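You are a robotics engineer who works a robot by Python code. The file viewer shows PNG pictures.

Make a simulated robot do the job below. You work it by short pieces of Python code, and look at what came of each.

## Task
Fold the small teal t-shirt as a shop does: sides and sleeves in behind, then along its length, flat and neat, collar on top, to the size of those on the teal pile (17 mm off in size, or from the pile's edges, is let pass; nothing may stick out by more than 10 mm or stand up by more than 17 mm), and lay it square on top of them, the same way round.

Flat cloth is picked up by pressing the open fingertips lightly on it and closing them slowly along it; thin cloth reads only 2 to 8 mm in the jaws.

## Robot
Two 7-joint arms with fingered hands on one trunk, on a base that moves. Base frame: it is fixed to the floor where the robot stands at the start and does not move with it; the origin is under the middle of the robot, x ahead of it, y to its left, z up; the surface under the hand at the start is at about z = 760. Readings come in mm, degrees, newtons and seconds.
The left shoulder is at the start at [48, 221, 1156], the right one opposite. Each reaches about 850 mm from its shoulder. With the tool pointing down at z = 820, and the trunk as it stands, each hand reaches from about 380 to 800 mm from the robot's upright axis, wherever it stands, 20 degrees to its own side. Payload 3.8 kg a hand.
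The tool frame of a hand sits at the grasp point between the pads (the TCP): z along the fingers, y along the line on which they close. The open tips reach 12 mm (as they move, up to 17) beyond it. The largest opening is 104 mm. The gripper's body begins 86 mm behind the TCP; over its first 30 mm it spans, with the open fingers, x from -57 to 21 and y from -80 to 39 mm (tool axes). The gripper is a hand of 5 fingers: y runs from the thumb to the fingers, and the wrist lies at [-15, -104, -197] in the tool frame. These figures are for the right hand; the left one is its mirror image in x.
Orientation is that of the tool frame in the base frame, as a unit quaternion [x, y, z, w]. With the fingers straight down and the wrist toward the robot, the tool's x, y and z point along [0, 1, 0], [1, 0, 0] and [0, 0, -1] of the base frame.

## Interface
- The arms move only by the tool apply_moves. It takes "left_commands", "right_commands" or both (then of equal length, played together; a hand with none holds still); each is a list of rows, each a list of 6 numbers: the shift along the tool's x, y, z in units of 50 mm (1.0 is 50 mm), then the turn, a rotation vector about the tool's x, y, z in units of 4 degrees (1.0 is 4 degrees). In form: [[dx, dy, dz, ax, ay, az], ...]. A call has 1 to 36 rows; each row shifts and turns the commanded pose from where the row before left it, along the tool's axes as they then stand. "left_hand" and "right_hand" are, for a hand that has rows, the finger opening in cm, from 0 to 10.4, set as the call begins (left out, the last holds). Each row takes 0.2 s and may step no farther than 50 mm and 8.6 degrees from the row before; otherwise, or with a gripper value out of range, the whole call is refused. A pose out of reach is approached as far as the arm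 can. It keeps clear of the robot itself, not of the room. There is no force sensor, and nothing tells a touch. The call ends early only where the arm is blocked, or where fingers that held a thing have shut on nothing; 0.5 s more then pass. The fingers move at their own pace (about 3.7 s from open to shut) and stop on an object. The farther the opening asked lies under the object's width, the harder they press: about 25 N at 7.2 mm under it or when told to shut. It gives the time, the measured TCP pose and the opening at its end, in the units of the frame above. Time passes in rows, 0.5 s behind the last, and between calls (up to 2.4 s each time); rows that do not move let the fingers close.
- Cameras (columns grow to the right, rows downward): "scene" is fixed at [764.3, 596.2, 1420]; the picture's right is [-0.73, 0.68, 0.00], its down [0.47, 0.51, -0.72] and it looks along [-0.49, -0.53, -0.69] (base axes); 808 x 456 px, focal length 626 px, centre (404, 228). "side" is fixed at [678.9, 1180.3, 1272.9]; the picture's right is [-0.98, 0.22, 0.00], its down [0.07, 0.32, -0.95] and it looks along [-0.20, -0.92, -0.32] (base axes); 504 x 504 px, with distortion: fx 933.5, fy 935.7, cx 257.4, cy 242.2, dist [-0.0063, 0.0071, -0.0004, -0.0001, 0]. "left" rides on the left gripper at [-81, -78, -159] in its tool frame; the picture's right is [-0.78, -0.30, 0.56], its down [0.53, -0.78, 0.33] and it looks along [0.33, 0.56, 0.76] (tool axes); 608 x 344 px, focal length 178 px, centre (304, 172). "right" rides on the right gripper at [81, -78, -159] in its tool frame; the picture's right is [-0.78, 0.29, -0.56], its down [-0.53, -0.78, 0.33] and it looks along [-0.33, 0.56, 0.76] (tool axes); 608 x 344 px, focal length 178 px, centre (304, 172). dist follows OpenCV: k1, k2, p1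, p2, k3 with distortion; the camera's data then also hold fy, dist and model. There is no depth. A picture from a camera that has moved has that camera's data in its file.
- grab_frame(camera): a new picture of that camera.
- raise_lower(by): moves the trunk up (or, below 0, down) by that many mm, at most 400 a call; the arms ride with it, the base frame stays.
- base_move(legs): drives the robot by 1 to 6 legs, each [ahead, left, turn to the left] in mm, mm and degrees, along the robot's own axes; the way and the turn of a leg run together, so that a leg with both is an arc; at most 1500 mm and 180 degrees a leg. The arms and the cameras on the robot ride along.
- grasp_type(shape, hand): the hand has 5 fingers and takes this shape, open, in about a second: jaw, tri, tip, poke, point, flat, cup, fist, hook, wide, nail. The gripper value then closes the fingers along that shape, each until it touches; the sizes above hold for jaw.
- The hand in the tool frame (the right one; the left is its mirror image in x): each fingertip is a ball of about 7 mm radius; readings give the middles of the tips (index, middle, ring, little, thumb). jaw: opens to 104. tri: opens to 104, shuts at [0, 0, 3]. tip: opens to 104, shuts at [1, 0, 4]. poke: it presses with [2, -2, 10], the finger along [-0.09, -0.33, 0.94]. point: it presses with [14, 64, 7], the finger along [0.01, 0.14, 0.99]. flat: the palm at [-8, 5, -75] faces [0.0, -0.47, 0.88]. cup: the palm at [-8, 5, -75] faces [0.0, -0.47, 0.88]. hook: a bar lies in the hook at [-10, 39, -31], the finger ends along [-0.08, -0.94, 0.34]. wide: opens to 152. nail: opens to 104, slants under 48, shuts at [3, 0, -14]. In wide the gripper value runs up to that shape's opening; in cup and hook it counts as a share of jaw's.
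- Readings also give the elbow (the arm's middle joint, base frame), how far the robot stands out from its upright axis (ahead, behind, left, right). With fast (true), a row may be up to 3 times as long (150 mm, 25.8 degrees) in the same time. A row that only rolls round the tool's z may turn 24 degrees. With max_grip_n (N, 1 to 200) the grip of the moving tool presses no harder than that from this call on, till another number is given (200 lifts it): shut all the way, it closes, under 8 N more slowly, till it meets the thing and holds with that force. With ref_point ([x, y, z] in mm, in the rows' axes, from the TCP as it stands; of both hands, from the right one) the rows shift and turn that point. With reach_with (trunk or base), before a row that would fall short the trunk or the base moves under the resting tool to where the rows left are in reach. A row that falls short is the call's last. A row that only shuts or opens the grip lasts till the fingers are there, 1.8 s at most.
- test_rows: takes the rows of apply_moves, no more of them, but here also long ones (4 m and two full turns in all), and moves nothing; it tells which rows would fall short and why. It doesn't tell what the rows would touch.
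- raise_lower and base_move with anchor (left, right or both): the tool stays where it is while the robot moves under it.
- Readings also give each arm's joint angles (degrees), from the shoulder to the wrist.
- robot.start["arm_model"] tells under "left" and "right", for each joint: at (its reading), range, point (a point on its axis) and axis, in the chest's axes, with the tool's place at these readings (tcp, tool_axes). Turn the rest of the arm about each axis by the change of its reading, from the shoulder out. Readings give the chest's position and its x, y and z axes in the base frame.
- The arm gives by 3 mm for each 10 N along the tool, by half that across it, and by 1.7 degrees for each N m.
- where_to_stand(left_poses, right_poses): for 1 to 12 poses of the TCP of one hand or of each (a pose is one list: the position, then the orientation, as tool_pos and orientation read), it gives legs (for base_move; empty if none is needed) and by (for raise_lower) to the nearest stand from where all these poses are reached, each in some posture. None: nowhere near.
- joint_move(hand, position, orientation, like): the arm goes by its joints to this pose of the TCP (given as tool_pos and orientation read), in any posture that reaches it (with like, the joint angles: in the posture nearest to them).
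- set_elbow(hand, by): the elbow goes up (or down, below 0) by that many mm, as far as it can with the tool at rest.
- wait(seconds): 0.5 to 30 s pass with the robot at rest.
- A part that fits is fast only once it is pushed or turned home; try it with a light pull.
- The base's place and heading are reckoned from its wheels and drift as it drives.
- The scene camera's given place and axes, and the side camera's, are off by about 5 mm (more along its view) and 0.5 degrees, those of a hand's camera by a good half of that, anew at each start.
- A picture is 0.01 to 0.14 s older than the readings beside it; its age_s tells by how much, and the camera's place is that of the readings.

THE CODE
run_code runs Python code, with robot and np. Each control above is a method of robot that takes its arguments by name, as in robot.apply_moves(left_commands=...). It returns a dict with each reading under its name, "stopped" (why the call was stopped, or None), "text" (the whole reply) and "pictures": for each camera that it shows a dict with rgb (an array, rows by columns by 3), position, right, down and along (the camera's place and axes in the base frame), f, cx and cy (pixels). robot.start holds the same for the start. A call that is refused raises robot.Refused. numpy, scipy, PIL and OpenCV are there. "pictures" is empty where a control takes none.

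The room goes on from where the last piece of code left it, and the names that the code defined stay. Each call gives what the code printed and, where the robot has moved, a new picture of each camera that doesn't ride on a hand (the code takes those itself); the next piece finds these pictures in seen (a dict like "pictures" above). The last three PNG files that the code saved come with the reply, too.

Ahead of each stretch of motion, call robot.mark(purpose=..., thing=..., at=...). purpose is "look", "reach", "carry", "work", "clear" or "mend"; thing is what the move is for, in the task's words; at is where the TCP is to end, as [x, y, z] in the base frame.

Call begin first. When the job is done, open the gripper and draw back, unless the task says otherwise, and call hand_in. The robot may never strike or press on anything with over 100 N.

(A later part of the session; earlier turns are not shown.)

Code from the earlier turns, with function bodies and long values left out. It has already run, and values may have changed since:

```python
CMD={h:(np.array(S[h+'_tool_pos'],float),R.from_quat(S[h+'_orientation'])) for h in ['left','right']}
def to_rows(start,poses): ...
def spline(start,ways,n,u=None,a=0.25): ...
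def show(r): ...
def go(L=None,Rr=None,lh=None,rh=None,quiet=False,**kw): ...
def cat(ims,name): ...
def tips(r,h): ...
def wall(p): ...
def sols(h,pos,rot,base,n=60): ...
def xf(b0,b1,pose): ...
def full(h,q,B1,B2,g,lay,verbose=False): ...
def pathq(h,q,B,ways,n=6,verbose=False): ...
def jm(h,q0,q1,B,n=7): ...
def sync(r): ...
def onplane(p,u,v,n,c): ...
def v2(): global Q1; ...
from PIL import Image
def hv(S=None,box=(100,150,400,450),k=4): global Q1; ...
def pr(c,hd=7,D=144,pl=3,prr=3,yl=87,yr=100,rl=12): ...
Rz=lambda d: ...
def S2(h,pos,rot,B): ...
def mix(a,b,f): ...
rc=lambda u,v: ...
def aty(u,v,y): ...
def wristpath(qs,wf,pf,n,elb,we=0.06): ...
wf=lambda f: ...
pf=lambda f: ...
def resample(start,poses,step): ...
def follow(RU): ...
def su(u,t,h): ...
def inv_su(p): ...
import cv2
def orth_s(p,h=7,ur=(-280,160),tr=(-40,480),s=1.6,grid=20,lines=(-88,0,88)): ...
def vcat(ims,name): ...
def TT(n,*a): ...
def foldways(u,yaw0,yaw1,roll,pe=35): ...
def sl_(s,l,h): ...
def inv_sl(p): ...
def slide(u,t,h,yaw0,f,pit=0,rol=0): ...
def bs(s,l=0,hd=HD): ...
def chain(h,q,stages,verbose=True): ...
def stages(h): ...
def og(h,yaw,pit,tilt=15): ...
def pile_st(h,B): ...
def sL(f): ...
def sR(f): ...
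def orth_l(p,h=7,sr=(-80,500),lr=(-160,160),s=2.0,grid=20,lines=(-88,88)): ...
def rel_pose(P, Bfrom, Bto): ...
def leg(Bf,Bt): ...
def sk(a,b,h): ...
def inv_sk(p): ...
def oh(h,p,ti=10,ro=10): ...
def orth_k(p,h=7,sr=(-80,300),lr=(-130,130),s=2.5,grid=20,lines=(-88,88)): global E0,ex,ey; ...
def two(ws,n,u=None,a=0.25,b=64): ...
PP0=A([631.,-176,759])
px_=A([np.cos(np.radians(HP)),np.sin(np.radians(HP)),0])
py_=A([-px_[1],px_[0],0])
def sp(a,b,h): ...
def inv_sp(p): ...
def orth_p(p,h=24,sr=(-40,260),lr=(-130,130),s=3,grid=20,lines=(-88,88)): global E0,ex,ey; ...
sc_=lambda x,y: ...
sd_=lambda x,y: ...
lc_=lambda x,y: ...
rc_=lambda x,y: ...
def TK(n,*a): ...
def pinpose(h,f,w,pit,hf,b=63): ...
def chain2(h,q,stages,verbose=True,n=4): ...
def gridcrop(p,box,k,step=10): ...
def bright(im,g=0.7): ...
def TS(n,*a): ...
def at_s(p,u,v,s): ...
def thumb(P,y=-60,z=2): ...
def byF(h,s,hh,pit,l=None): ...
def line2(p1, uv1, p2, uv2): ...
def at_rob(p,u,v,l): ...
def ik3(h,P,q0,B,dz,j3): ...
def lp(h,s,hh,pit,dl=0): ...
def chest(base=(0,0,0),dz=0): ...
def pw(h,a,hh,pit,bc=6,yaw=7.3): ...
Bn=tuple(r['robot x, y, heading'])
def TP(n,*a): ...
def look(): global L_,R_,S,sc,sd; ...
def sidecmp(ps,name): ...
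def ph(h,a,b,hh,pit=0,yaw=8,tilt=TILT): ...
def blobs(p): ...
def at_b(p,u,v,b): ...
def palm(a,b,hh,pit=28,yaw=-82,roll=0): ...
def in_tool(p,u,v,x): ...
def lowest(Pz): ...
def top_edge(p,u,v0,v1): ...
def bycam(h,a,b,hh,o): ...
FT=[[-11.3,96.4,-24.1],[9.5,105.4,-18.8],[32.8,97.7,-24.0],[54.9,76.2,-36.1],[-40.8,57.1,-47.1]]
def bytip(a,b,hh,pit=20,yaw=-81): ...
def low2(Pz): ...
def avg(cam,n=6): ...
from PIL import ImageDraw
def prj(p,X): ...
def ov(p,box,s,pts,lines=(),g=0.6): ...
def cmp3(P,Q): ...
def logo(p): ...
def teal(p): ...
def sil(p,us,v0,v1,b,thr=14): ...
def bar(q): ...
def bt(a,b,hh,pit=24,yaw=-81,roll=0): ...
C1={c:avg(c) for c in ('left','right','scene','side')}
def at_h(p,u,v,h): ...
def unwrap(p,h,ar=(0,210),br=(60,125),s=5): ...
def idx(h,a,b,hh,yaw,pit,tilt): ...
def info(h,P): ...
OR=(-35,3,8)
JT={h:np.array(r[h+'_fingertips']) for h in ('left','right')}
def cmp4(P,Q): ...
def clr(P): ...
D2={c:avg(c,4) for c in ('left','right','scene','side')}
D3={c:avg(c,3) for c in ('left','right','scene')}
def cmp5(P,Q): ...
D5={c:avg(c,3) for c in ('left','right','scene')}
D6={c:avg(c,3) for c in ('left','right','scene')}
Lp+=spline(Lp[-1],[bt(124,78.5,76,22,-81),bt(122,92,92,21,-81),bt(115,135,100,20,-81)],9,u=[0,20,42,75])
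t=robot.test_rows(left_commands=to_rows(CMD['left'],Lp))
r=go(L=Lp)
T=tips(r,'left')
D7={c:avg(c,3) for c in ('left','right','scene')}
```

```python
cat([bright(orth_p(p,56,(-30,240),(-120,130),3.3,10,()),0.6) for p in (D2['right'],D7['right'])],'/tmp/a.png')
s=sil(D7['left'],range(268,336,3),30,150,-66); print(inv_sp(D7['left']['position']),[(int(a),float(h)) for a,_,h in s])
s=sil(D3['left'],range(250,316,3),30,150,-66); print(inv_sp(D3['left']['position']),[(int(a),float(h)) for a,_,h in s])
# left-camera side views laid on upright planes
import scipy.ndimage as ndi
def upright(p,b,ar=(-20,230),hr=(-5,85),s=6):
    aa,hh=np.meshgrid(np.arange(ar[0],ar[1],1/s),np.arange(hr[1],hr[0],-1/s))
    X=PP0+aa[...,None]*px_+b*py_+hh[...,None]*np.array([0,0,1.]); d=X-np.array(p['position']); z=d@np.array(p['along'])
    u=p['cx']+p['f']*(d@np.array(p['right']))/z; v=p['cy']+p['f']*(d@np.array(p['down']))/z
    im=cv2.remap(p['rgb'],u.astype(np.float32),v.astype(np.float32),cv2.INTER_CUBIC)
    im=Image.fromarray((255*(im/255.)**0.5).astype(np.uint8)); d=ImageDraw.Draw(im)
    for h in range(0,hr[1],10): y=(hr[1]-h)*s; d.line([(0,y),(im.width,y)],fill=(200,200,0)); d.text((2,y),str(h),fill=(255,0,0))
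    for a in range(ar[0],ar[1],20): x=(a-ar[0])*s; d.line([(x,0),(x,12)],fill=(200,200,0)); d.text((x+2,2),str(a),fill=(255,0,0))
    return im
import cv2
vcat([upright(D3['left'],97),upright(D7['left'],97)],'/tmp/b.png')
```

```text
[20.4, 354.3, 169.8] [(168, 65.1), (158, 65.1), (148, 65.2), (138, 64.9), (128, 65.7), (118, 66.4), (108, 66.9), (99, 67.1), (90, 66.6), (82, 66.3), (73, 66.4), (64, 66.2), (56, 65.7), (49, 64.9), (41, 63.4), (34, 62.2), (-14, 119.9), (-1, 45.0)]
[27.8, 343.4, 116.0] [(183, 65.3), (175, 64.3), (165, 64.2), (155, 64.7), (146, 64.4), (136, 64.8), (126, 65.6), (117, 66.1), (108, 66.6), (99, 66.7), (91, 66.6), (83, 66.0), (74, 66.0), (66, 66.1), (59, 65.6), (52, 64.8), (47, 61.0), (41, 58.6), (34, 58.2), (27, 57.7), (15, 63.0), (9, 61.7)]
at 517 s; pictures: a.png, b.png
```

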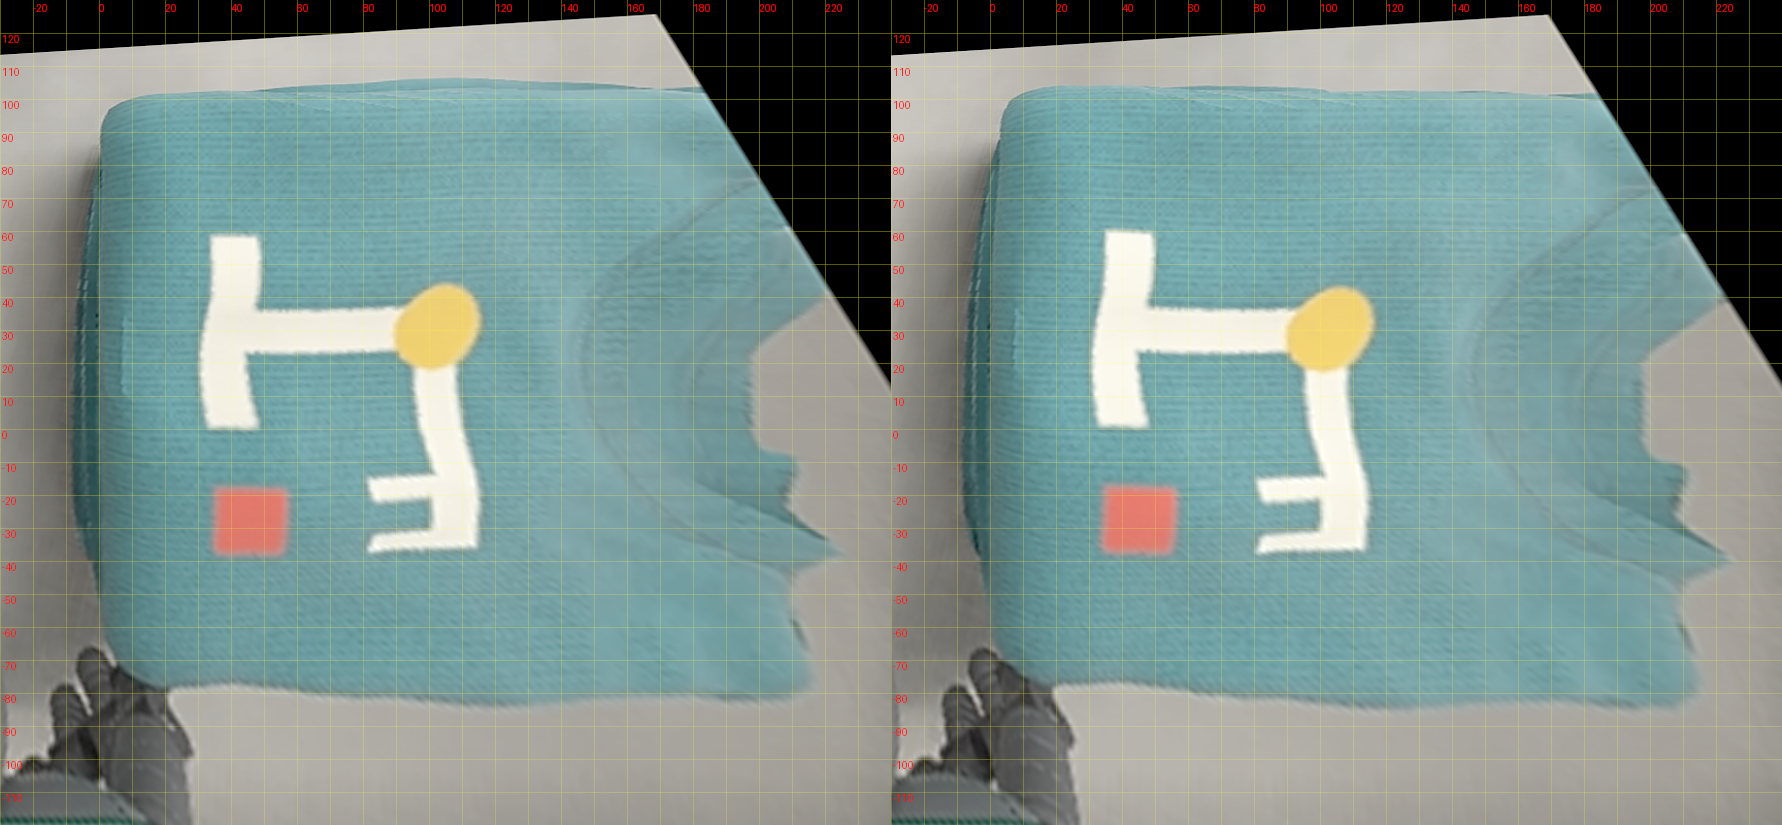

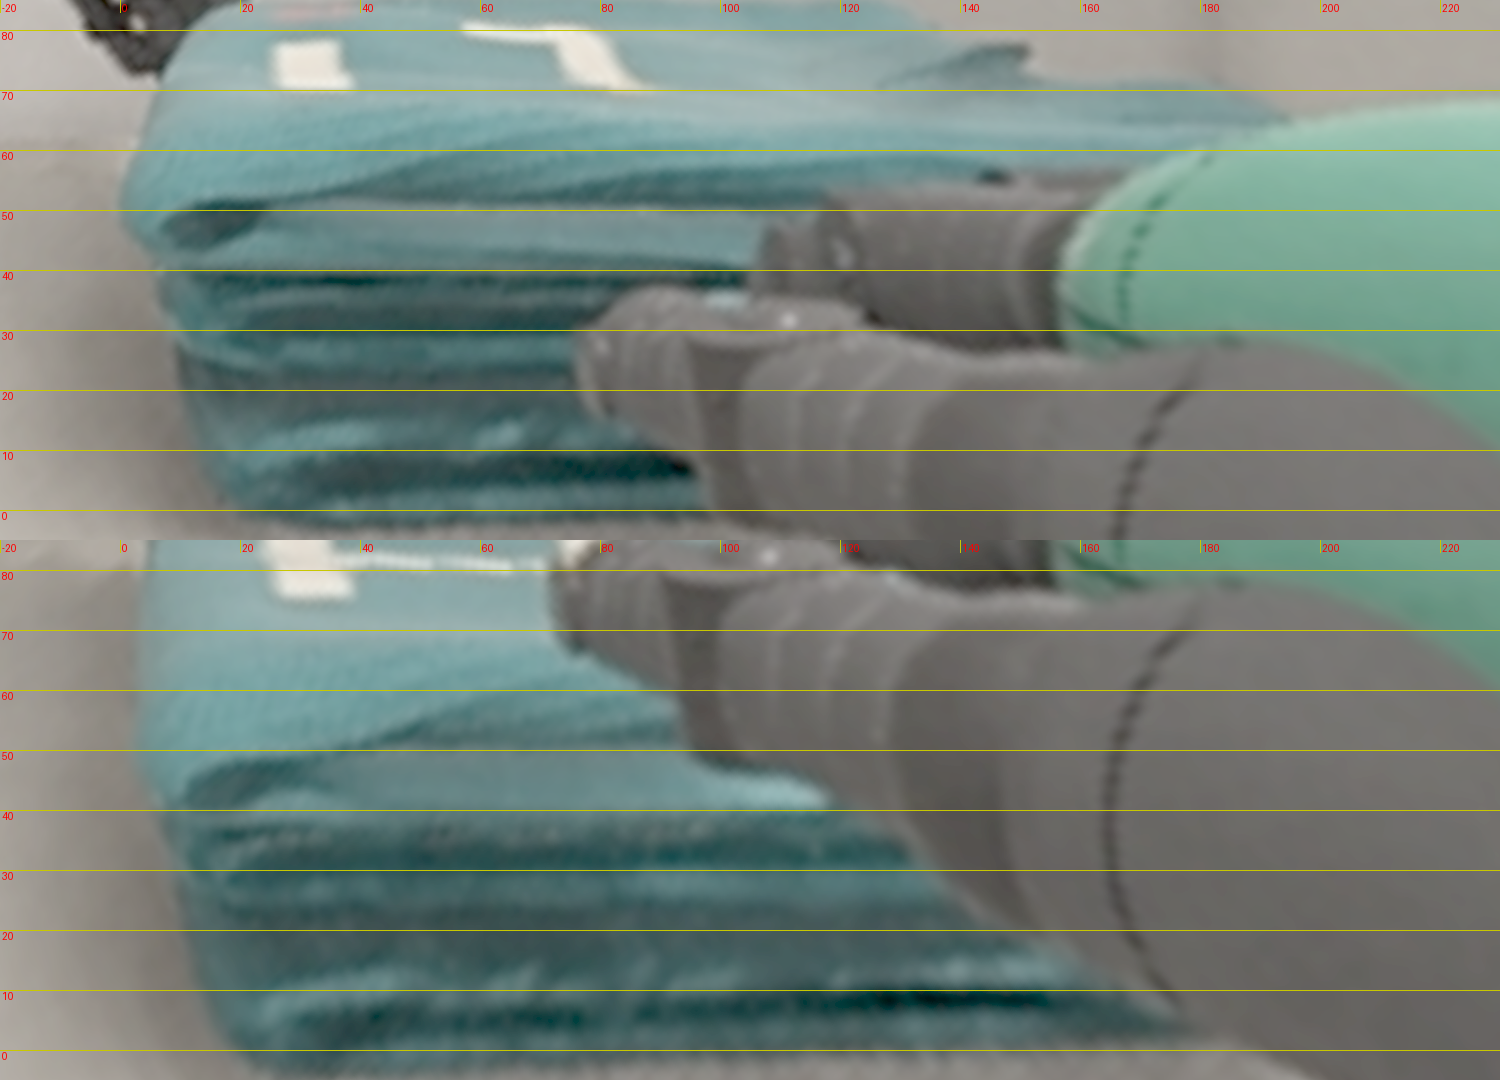

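```python
RW=[idx('right',22,-106,28,*OR),idx('right',22,-110,72,*OR),idx('right',20,-104,130,*OR),idx('right',15,-85,205,-25,8,8)]
Rp_=spline(CMD['right'],RW,16,u=[0,26,72,122,185])
LF=bt(20,185,215,14,-45)
Lp=spline(CMD['left'],[LF],16)
q1={h:np.array(r[h+'_joint angles'],float) for h in ('left','right')}
_,w1=chain2('right',q1['right'],[('out',Bn,-10,RW)]); _,w2=chain2('left',q1['left'],[('out',Bn,-10,[LF])])
for P,Q in list(zip(Rp_,Lp))[1::2]:
    PRr=P; print(inv_sp(P[0]+P[1].apply(JT['right'][0])),inv_sp(Q[0]+Q[1].apply(FT[1])),clr(Q))
t=robot.test_rows(left_commands=to_rows(CMD['left'],Lp),right_commands=to_rows(CMD['right'],Rp_)); print(t['text'][:60])
print(w1,w2)
```

```text
out      [ 35  31 -19 125  17 -98  48] m 17 e 0.0 wall 67 elb [ 246 -356  931] wr [ 467 -223 1135]
  out      [ 48  67 -48 139  48 -54  34] m 4 e 0.0 wall 830 elb [ 326  489 1055] wr [ 454  188 1096]
[22.0, -99.7, 26.4] [109.8, 136.9, 106.6] (152, 'ix', 'cam')
[22.0, -107.5, 32.4] [97.3, 141.9, 122.4] (146, 'ix', 'cam')
[22.0, -109.9, 63.3] [83.3, 148.3, 140.0] (147, 'ix', 'cam')
[21.6, -108.5, 95.2] [69.1, 155.5, 157.5] (148, 'ix', 'cam')
[20.1, -104.2, 128.7] [54.6, 163.6, 175.1] (152, 'ix', 'cam')
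[19.3, -96.4, 162.6] [39.6, 172.5, 192.6] (155, 'th', 'cam')
[16.6, -88.5, 192.7] [25.8, 181.2, 208.5] (158, 'th', 'cam')
[15.0, -85.0, 205.0] [20.0, 185.0, 215.0] (159, 'th', 'cam')
every row is in reach
left fingertips at the last pose, as n
[np.float64(17.165035685017372), np.float64(0.0007076363447588512), np.float64(67.47502189676072)] [np.float64(4.903135391474933), np.float64(0.0234010205178627), np.float64(830.3322016816228)]
at 517 s; pictures: scene, side
```

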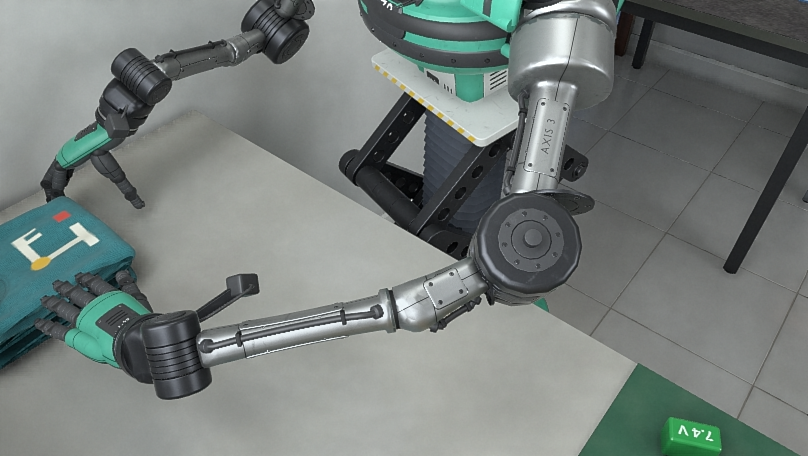

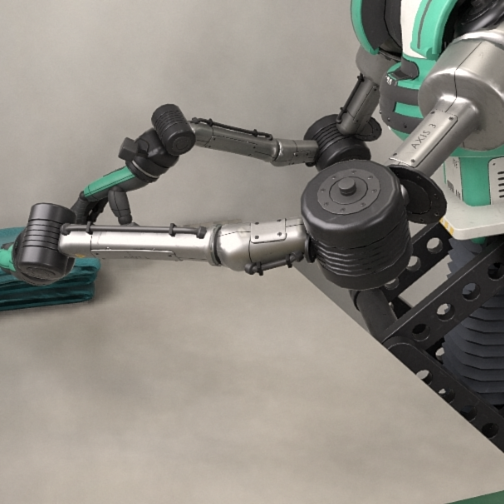

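```python
print(r['trunk travel left (down, up)'])
for e in [(50,-55,200,-20,18,8),(60,-50,205,-15,20,8),(70,-45,205,-10,15,10),(45,-40,205,-20,22,10),(80,-40,215,-5,15,12)]:
    mid=(22+0.35*(e[0]-22),-110+0.25*(e[1]+110),128,-35+0.35*(e[3]+35),3+0.45*(e[4]-3),8)
    RW=[idx('right',22,-106,28,*OR),idx('right',22,-108,72,*OR),idx('right',*mid),idx('right',*e)]
    print(e,'cam',inv_sp(RW[-1][0]+RW[-1][1].apply([81,-78,-159])),'thumb',inv_sp(RW[-1][0]+RW[-1][1].apply(JT['right'][4])),inv_sp(RW[-2][0]+RW[-2][1].apply(JT['right'][4])))
    chain2('right',q1['right'],[('a',Bn,-10,RW[:2]),('b',Bn,-10,RW[2:3]),('c',Bn,-10,RW[3:])])
for e in [(60,200,215,14,-50),(70,210,220,14,-55)]:
    chain2('left',q1['left'],[('out',Bn,-10,[bt(*e)])])
```

```text
[-225.0, 231.0]
(50, -55, 200, -20, 18, 8) cam [-86.0, 75.9, 321.1] thumb [-51.5, -7.9, 164.5] [-63.3, -30.3, 108.9]
  a        [ 26  29 -23 113   6 -86  57] m 28 e 0.0 wall 88 elb [ 213 -338  905] wr [ 499 -221 1018]
  b        [ 28  31 -24 118   6 -86  54] m 25 e 0.0 wall 78 elb [ 218 -348  913] wr [ 485 -213 1053]
  c        [ 33  31 -25 124   8 -84  49] m 20 e 0.0 wall 72 elb [ 236 -352  923] wr [ 470 -196 1095]
(60, -50, 205, -15, 20, 8) cam [-90.6, 70.2, 319.7] thumb [-44.0, -12.4, 165.6] [-61.6, -32.1, 107.1]
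  a        [ 26  29 -23 113   6 -86  57] m 28 e 0.0 wall 88 elb [ 213 -338  905] wr [ 499 -221 1018]
  b        [ 28  32 -24 118   7 -84  53] m 25 e 0.0 wall 76 elb [ 216 -351  914] wr [ 484 -216 1050]
  c        [ 32  33 -24 123  12 -78  45] m 21 e 0.0 wall 65 elb [ 232 -359  927] wr [ 473 -207 1093]
(70, -45, 205, -10, 15, 10) cam [-82.6, 52.7, 337.1] thumb [-39.7, -15.8, 175.2] [-60.5, -33.4, 111.6]
  a        [ 26  29 -23 113   6 -86  57] m 28 e 0.0 wall 88 elb [ 213 -338  905] wr [ 499 -221 1018]
  b        [ 29  32 -23 117  11 -85  51] m 27 e 0.0 wall 74 elb [ 223 -351  917] wr [ 492 -224 1057]
  c        [ 36  32 -21 118  23 -79  38] m 25 e 0.0 wall 64 elb [ 247 -358  934] wr [ 494 -229 1110]
(45, -40, 205, -20, 22, 10) cam [-101.4, 89.7, 314.7] thumb [-54.0, 5.7, 161.6] [-64.6, -26.9, 105.3]
  a        [ 26  29 -23 113   6 -86  57] m 28 e 0.0 wall 88 elb [ 213 -338  905] wr [ 499 -221 1018]
  b        [ 27  31 -24 120   4 -85  55] m 24 e 0.0 wall 78 elb [ 213 -348  911] wr [ 478 -207 1046]
  c        [ 29  32 -26 127   4 -80  52] m 17 e 0.0 wall 74 elb [ 222 -351  917] wr [ 453 -185 1083]
(80, -40, 215, -5, 15, 12) cam [-82.3, 38.2, 348.5] thumb [-31.8, -20.5, 185.0] [-58.8, -35.3, 111.6]
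  a        [ 26  29 -23 113   6 -86  57] m 28 e 0.0 wall 88 elb [ 213 -338  905] wr [ 499 -221 1018]
  b        [ 29  32 -23 116  12 -83  49] m 27 e 0.0 wall 72 elb [ 223 -353  918] wr [ 494 -228 1057]
  c        [ 38  33 -20 115  31 -76  33] m 27 e 0.0 wall 60 elb [ 252 -362  940] wr [ 505 -248 1118]
  out      [ 55  71 -53 129  64 -45  16] m 15 e 0.0 wall 825 elb [ 326  497 1078] wr [ 508  223 1096]
  out      [ 59  73 -55 124  79 -42   1] m 20 e 0.0 wall 823 elb [ 324  500 1089] wr [ 534  247 1101]
at 517 s; pictures: none, as the robot has not moved
```

```python
RW=[idx('right',21,-104,27,*OR),idx('right',17,-108,42,*OR)]
Rp_=spline(CMD['right'],RW,7,u=[0,22,44])
LF=bt(70,195,105,16,-65)
Lp=spline(CMD['left'],[LF],7)
_,w1=chain2('right',q1['right'],[('out',Bn,-10,RW)]); _,w2=chain2('left',q1['left'],[('out',Bn,-10,[LF])])
t=robot.test_rows(left_commands=to_rows(CMD['left'],Lp),right_commands=to_rows(CMD['right'],Rp_)); print(t['text'][:60])
assert 'every row is in reach' in t['text'] and w1[2]>85
robot.mark(purpose='clear',thing="small teal t-shirt on the teal pile",at=[float(x) for x in RW[-1][0]+np.array([0,0,160])])
r=go(L=Lp,Rr=Rp_)
assert not r['stopped']
r=robot.raise_lower(by=160); sync(r); show(r)
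print('elbow-wall',wall(r['right_elbow']),r['left_shape'],r['right_shape'])
for h in ('left','right'): print(h,[inv_sp(p) for p in tips(r,h)])
E1={c:avg(c,3) for c in ('left','right','scene','side')}
print(inv_sp(E1['left']['position']),inv_sp(E1['right']['position']))
cat([bright(orth_p(p,54,(-30,240),(-120,130),3.3,10,()),0.6) for p in (E1['right'],)]+[bright(gridcrop(E1['side'],(0,210,115,320),7),0.5)],'/tmp/a.png')
vcat([bright(orth_p(p,0,(-20,230),(0,105),6,10,()),0.45) for p in (D2['scene'],E1['scene'])],'/tmp/b.png')
cat([bright(gridcrop(p,(0,205,115,320),8),0.5) for p in (C1['side'],E1['side'])],'/tmp/c.png')
```

```text
out      [ 23  30 -24 111   5 -82  59] m 32 e 0.0 wall 90 elb [ 199 -338  900] wr [ 494 -222  988]
  out      [ 50  64 -61 107  93 -32 -33] m 36 e 0.0 wall 811 elb [ 336  477 1042] wr [572 257 978]
every row is in reach
left fingertips at the last pose, as n
left [622.5 108.6 817.7] err [-1.4 -1.4  0.8] rot [-0.   0.1  0.1] w 96.0 j [51.3, 63.6, -63.1, 107.1, 92.3, -31.2, -32.0] elb [339.0, 480.0, 1044.2]
right [ 612.4 -251.1  802. ] err [0.1 1.8 1.5] rot [ 0.4 -0.2  0. ] w 101.6 j [22.2, 29.7, -23.4, 111.3, 5.2, -81.4, 58.6] elb [196.9, -334.9, 902.0]
t 518.9 stopped None chest [119.5, 35.2, 1152.5] base [108.0, 33.5, -8.2]
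left [622.7 109.  825. ] err [0. 0. 0.] rot [0. 0. 0.] w 96.0 j [47.6, 62.3, -59.0, 106.4, 91.4, -33.1, -32.6] elb [334.0, 476.9, 1044.0]
right [ 611.9 -251.2  809.5] err [0. 0. 0.] rot [0. 0. 0.] w 101.6 j [21.3, 27.7, -21.9, 110.6, 4.1, -81.4, 56.7] elb [194.8, -326.0, 905.9]
t 520.0 stopped the arm was blocked (the scanner: something stands in the trunk's way); the commanded pose is now the measured one chest [117.0, 35.5, 1160.2] base [108.0, 33.5, -8.2]
elbow-wall 102.99799999999999 flat jaw
left [[46.8, 198.6, 116.6], [70.1, 194.0, 114.6], [87.6, 210.1, 114.8], [102.8, 239.8, 119.3], [5.3, 231.2, 126.5]]
right [[17.0, -106.1, 51.3], [6.1, -118.6, 47.8], [-4.1, -133.5, 48.8], [-19.8, -143.1, 64.4], [-73.0, -30.8, 45.8]]
[-79.2, 374.2, 197.8] [-54.3, 29.7, 216.0]
at 520 s; pictures: scene, side, a.png, b.png, c.png
```

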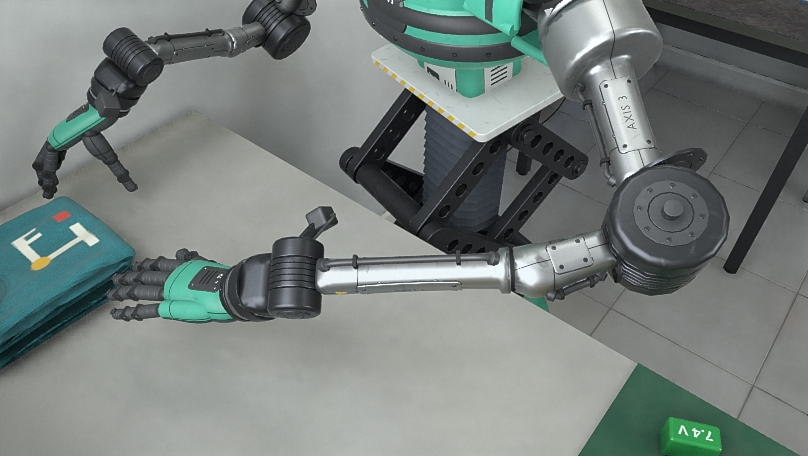

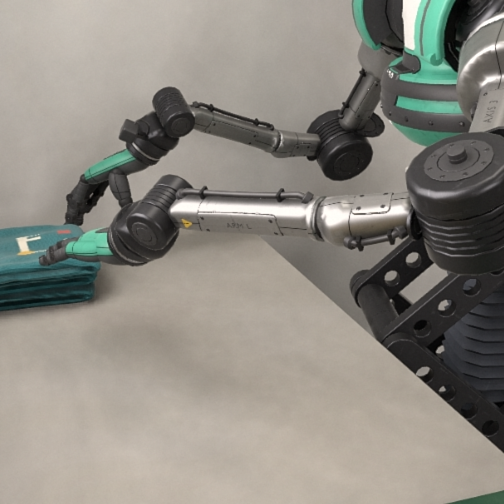

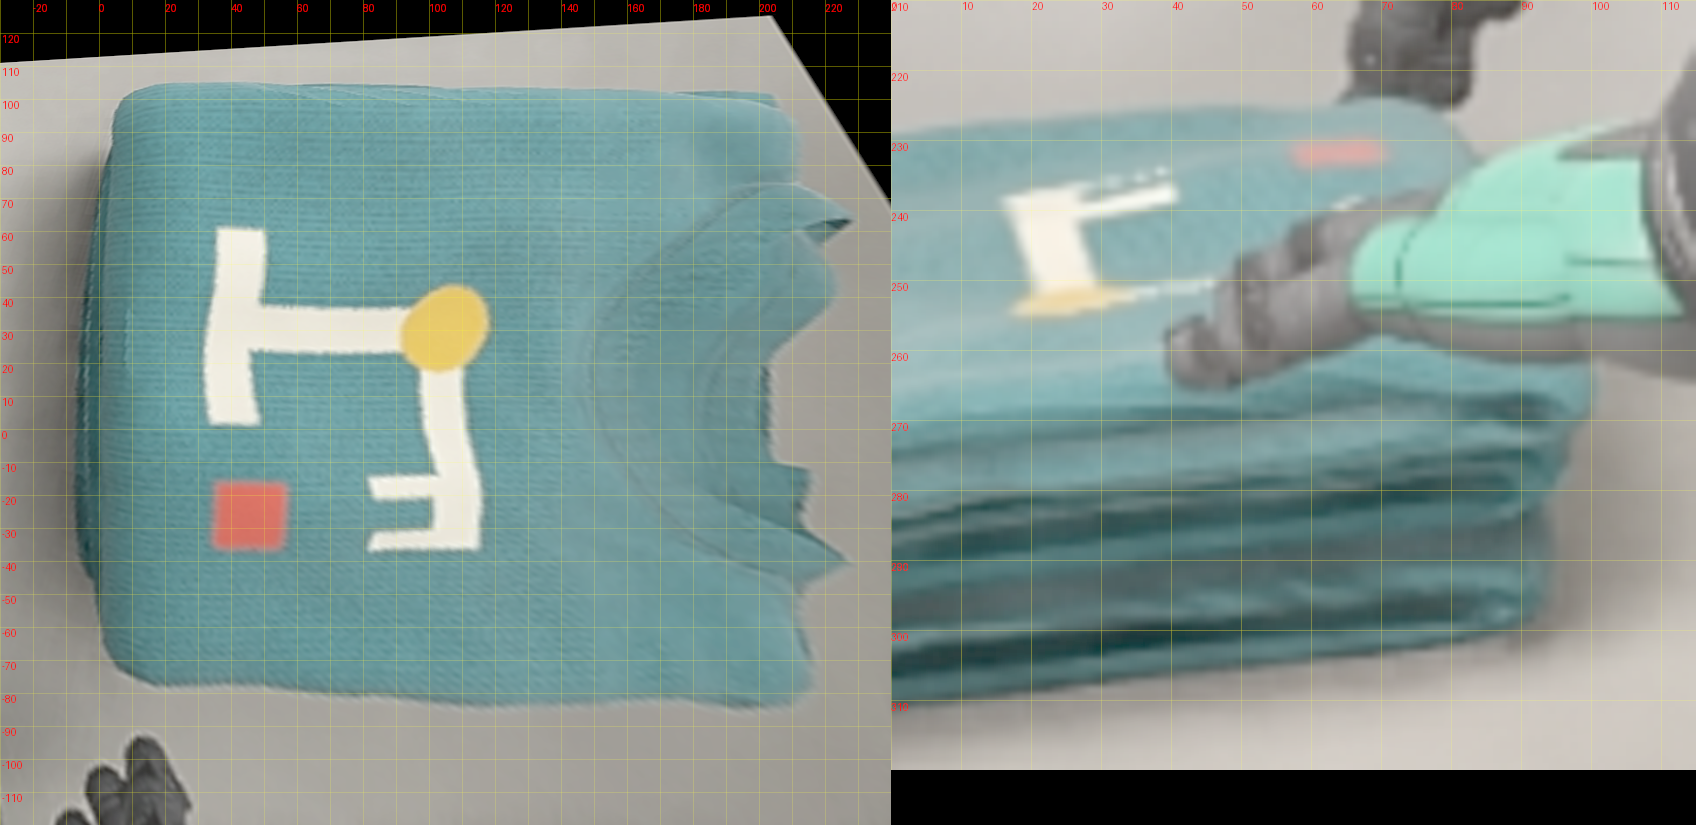

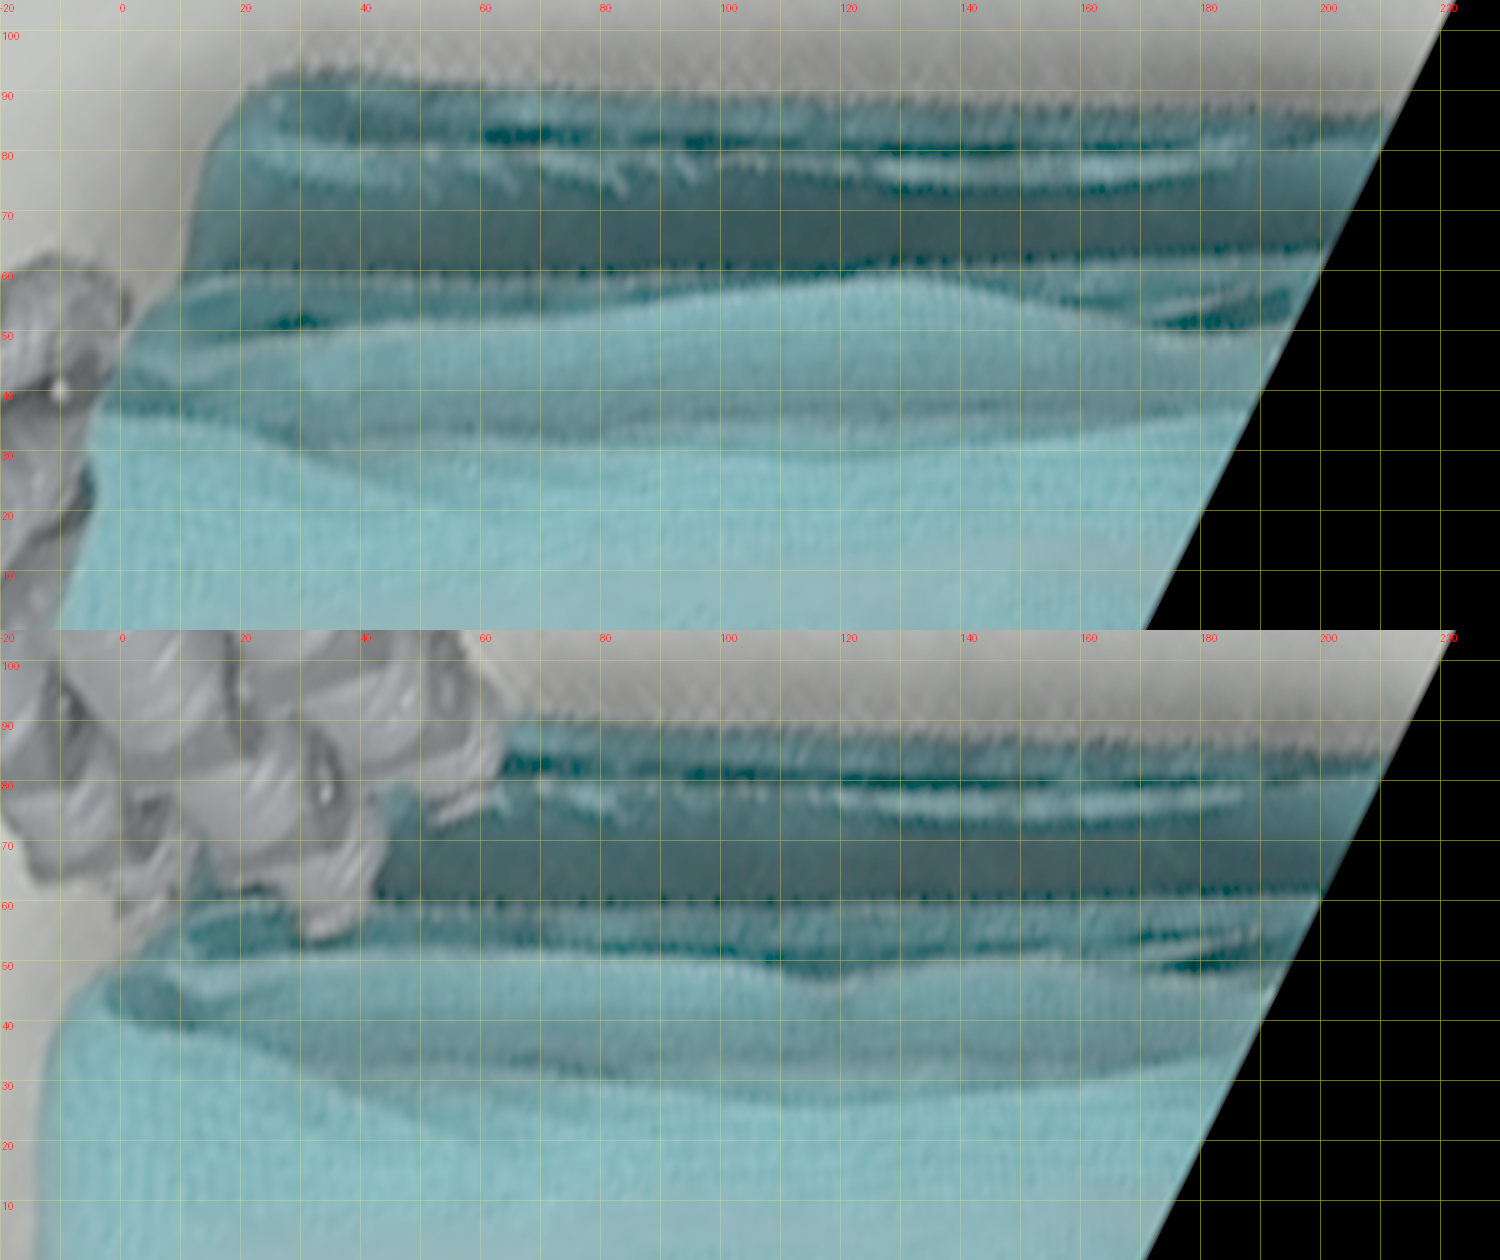

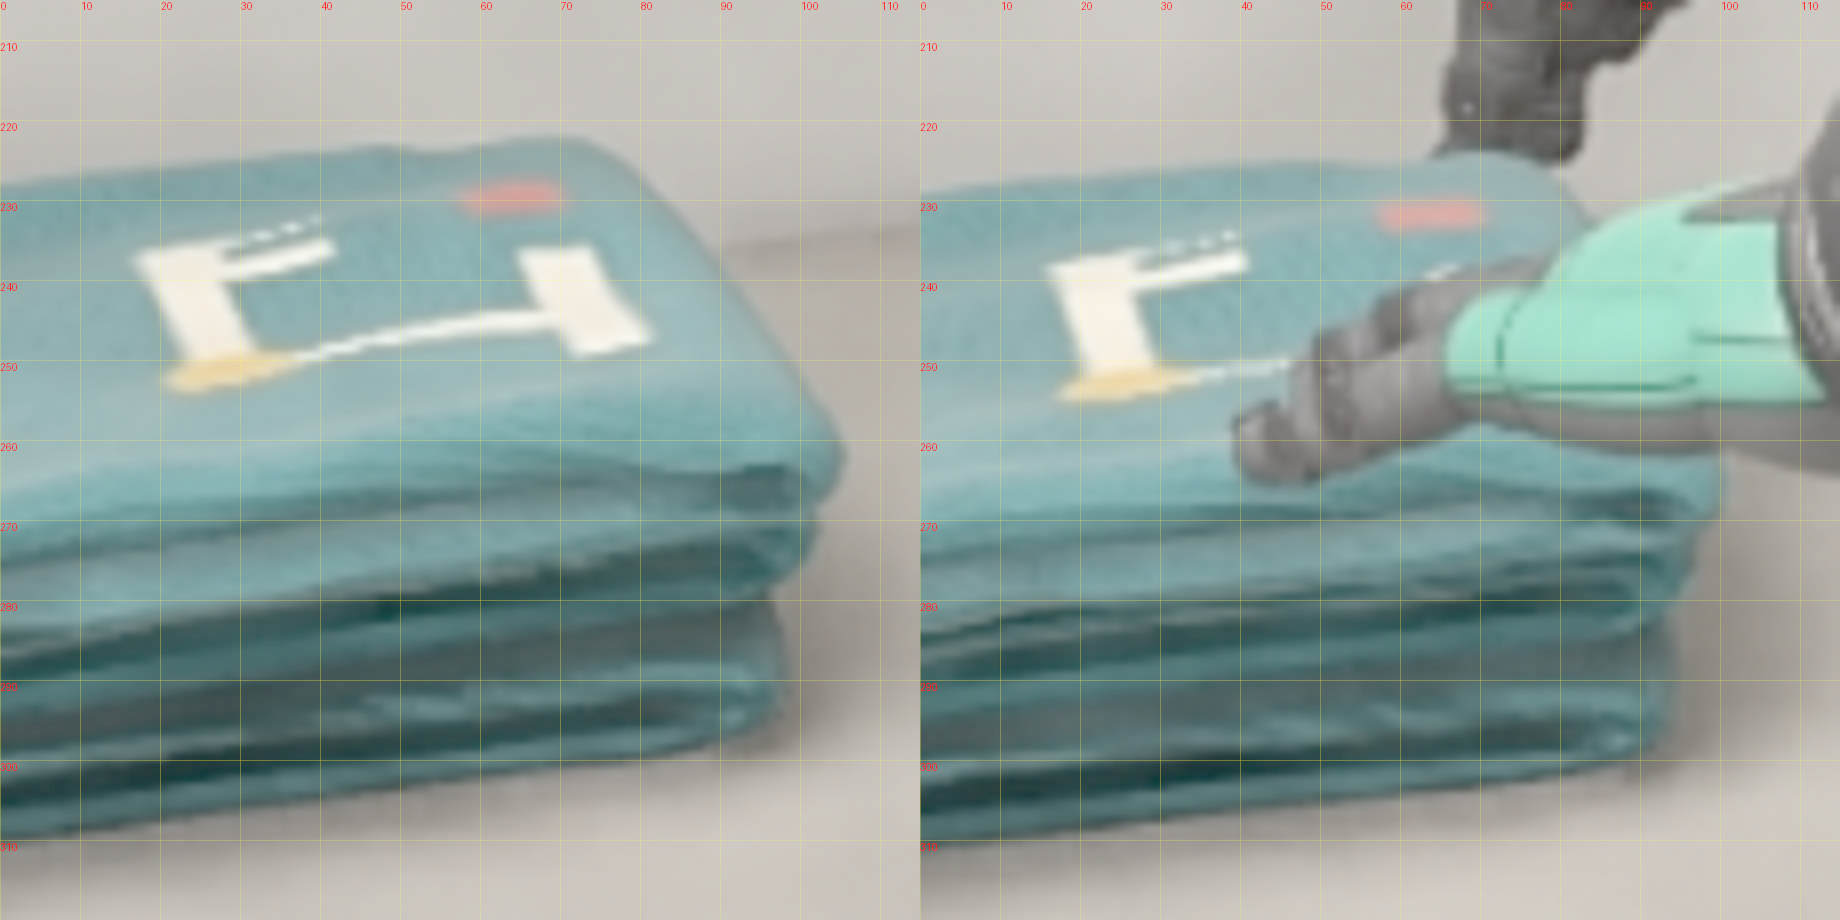

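```python
print(r['text'][:400])
hd=np.radians(-8.2); back=-130*np.array([np.cos(hd),np.sin(hd),0])
for f in (0.15,0.3,1): print([inv_sp(p+f*back) for p in tips(r,'right')[[0,4]]])
robot.mark(purpose='clear',thing="small teal t-shirt on the teal pile",at=[float(x) for x in np.array(r['right_tool_pos'])+back])
r=robot.base_move(legs=[[-130,0,0]]); sync(r); show(r)
for h in ('left','right'): print(h,[inv_sp(p) for p in tips(r,h)])
E2={c:avg(c,3) for c in ('left','right','scene','side')}
Image.fromarray(np.vstack([E2['left']['rgb'],E2['right']['rgb']])).resize((1216,1376),Image.LANCZOS).save('/tmp/hands2.png')
cat([bright(gridcrop(E2['scene'],(0,180,160,375),5),0.6),bright(gridcrop(E2['side'],(0,200,120,325),7),0.6)],'/tmp/c.png')
cat([bright(orth_p(E2['right'],30,(-40,120),(-130,130),3.5,10,()),0.5)],'/tmp/a.png')
print(inv_sp(E2['left']['position']),inv_sp(E2['right']['position']),logo(E1['scene']),logo(E2['scene']))
```

```text
t: 520.0
left_tool_pos: [622.7, 109.0, 825.0]
left_orientation: [0.967, 0.215, 0.028, 0.136]
left_gripper_width: 96.0
left_shape: flat
left_fingertips: [[-10.4, 96.2, -25.1], [10.6, 106.4, -20.2], [32.0, 96.6, -23.3], [55.2, 74.9, -34.3], [-40.5, 57.2, -46.4]]
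left_joint angles: [47.6, 62.3, -59.0, 106.4, 91.4, -33.1, -32.6]
left_elbow: [334.0, 476.9, 1044.0]
right_tool_pos: [611.9, -251.2, 809.5]
[[-1.7, -100.7, 51.3], [-91.7, -25.4, 45.8]]
[[-20.4, -95.2, 51.3], [-110.4, -19.9, 45.8]]
[[-107.8, -69.9, 51.3], [-197.8, 5.5, 45.8]]
left [498.  126.6 825.1] err [0. 0. 0.] rot [0. 0. 0.] w 96.0 j [47.7, 62.3, -59.0, 106.4, 91.4, -33.1, -32.6] elb [209.0, 495.0, 1044.0]
right [ 486.8 -233.5  809.3] err [0. 0. 0.] rot [0. 0. 0.] w 101.6 j [21.3, 27.8, -22.0, 110.7, 4.1, -81.4, 56.7] elb [69.2, -308.0, 905.9]
t 521.9 stopped None chest [-7.6, 53.7, 1160.2] base [-20.5, 52.2, -8.0]
left [[-74.4, 233.3, 116.7], [-51.1, 228.8, 114.7], [-33.6, 244.8, 114.9], [-18.4, 274.4, 119.4], [-115.8, 266.0, 126.6]]
right [[-104.4, -71.2, 51.1], [-115.3, -83.7, 47.6], [-125.5, -98.5, 48.6], [-141.2, -108.2, 64.3], [-194.4, 4.1, 45.6]]
[-200.2, 409.2, 197.7] [-175.7, 64.7, 216.1] {'yellow': [101.8, 23.0], 'red': [36.3, -39.7]} {'yellow': [101.8, 23.0], 'red': [36.3, -39.8]}
at 522 s; pictures: scene, side, hands2.png, c.png, a.png
```

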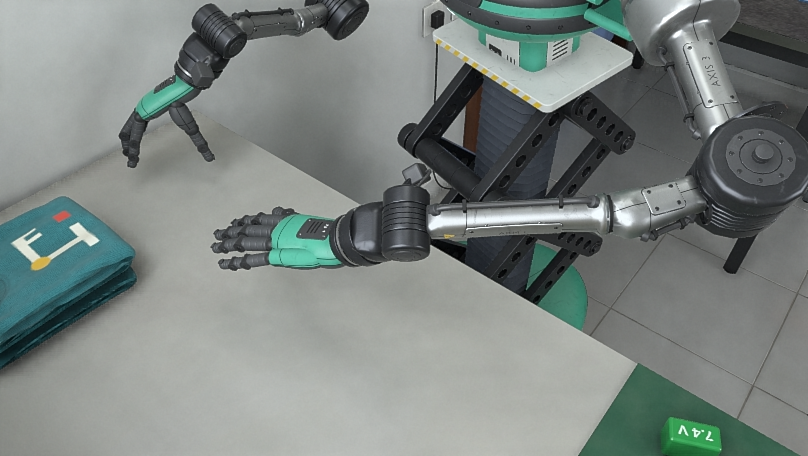

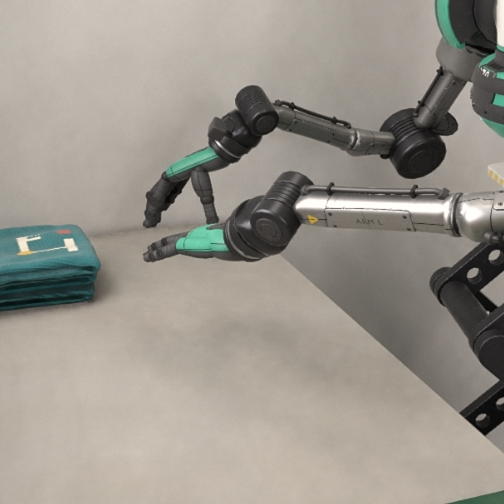

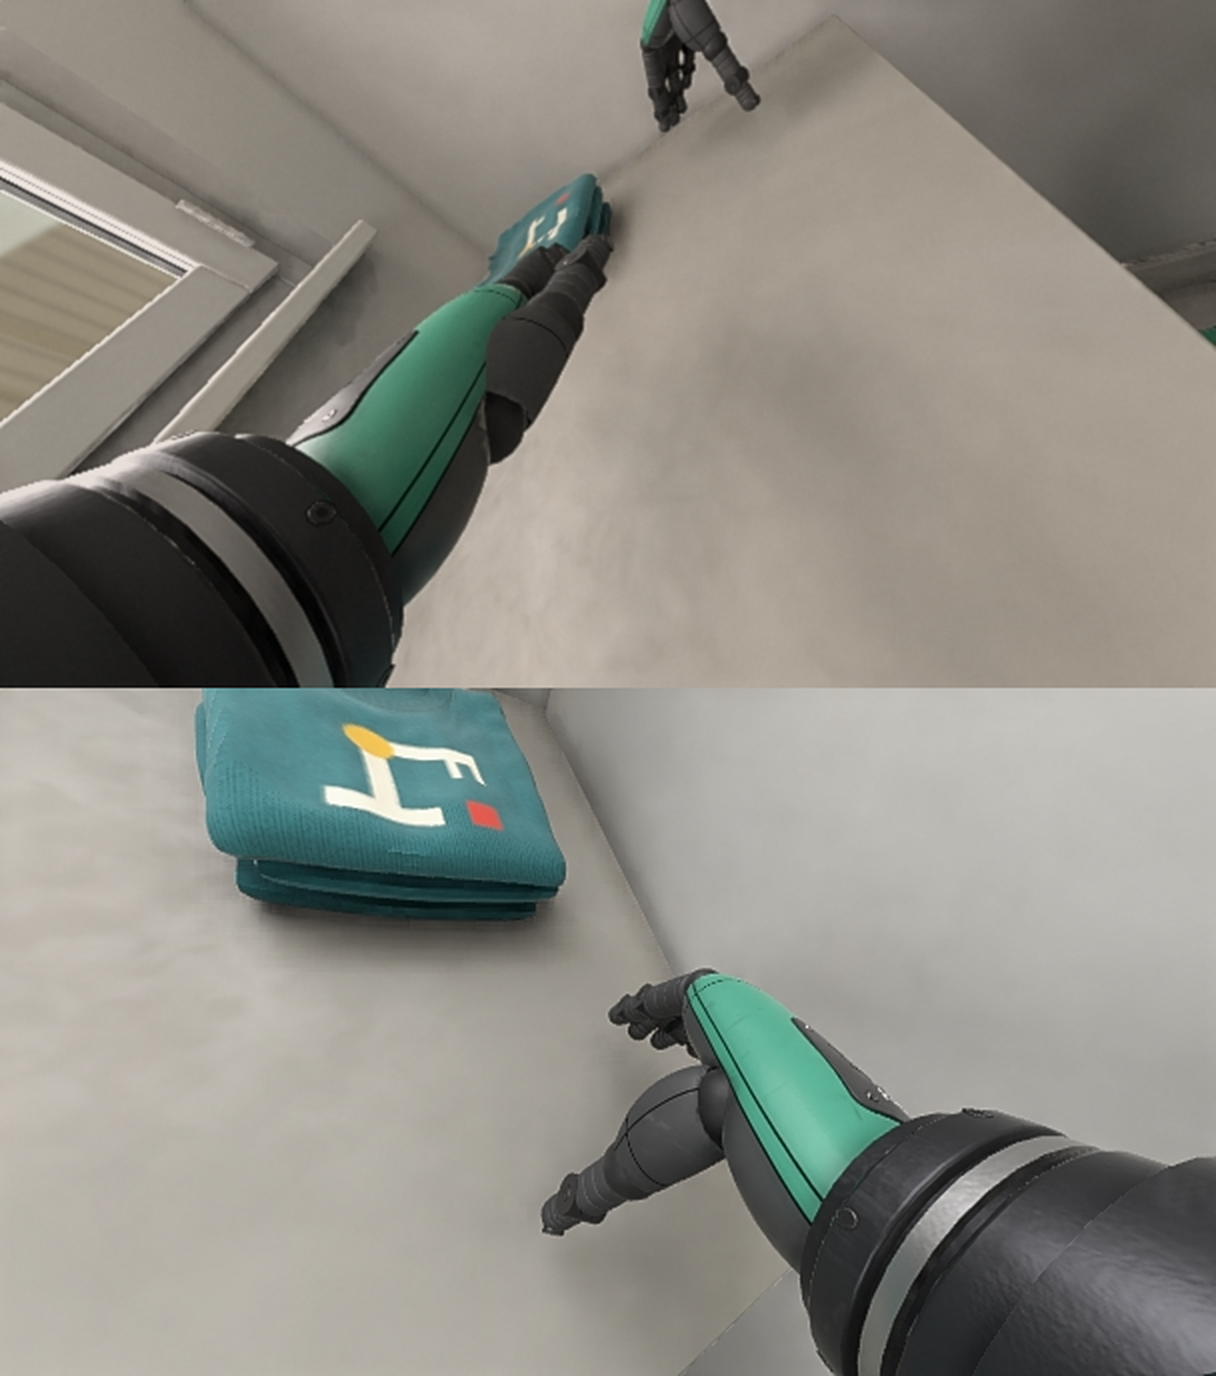

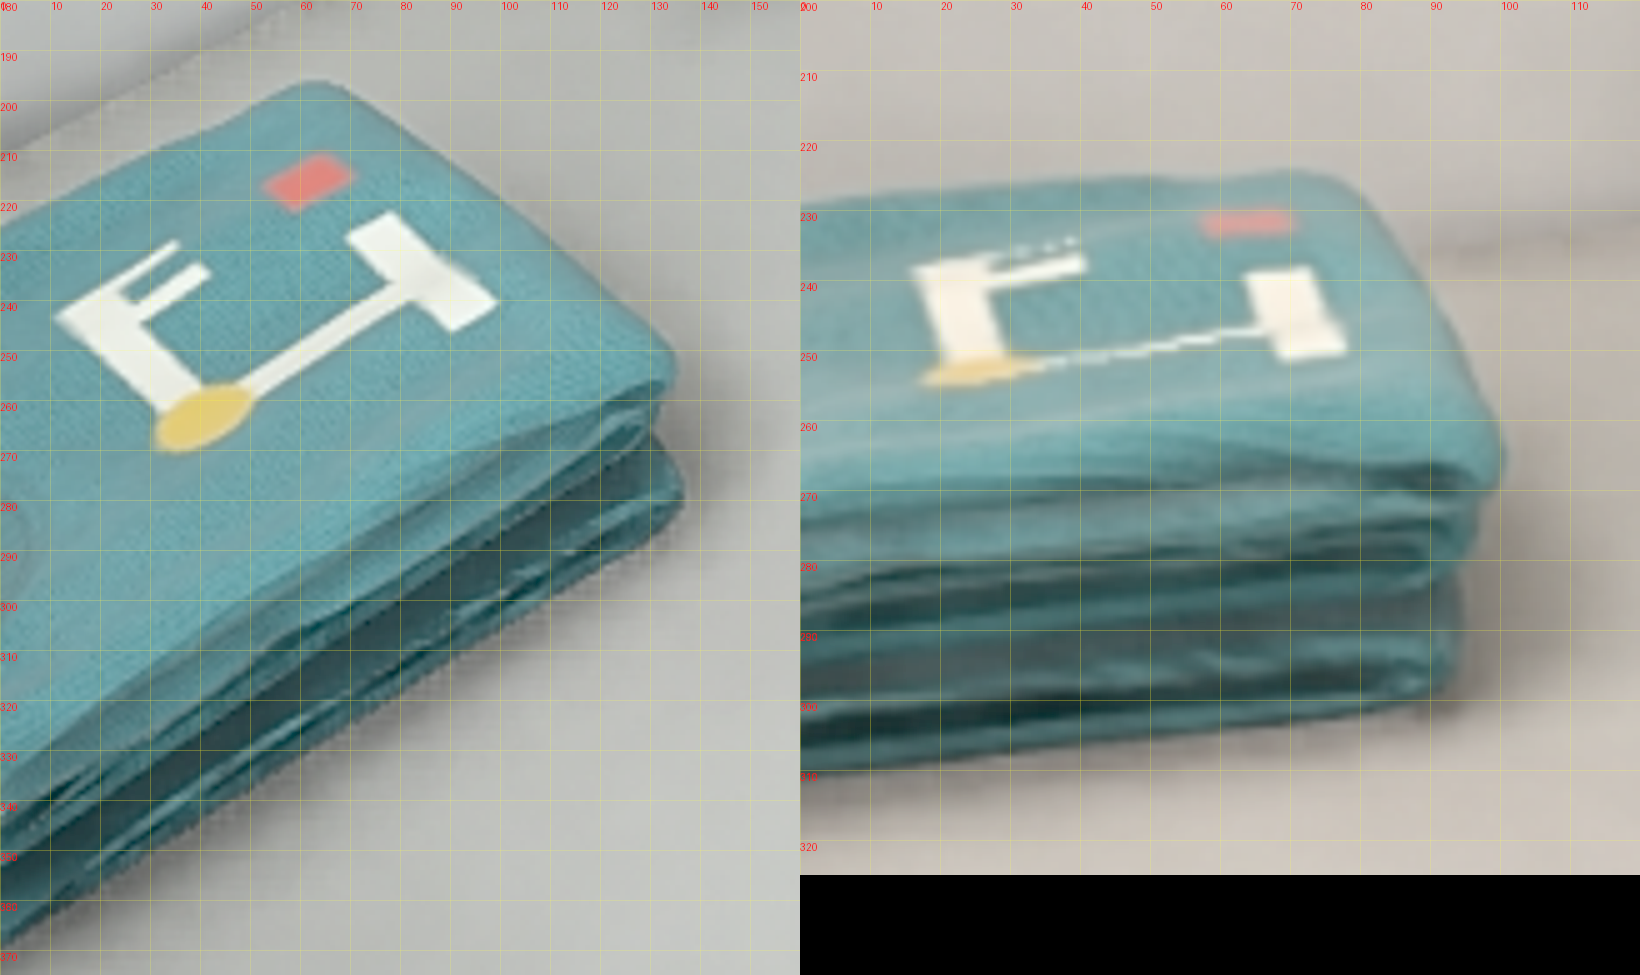

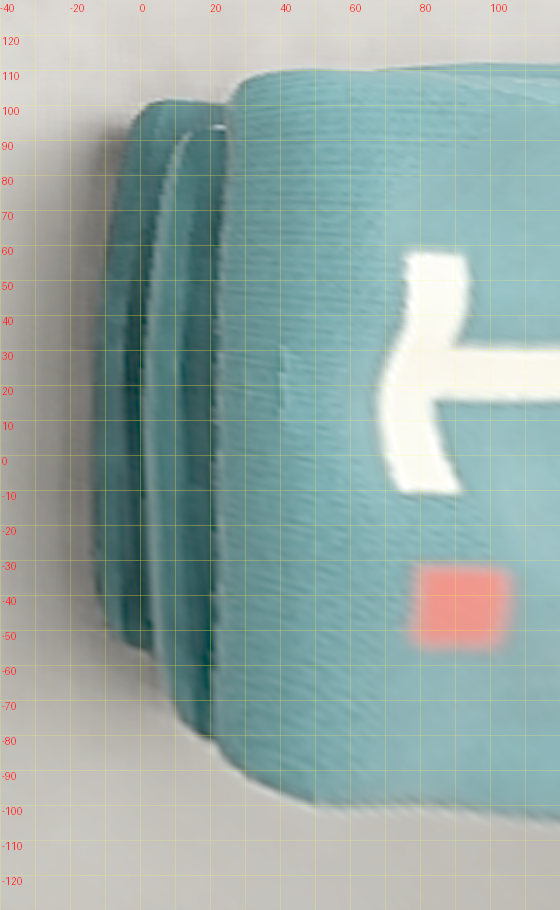

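Request:
hand_in()

```text
Handed in.
```

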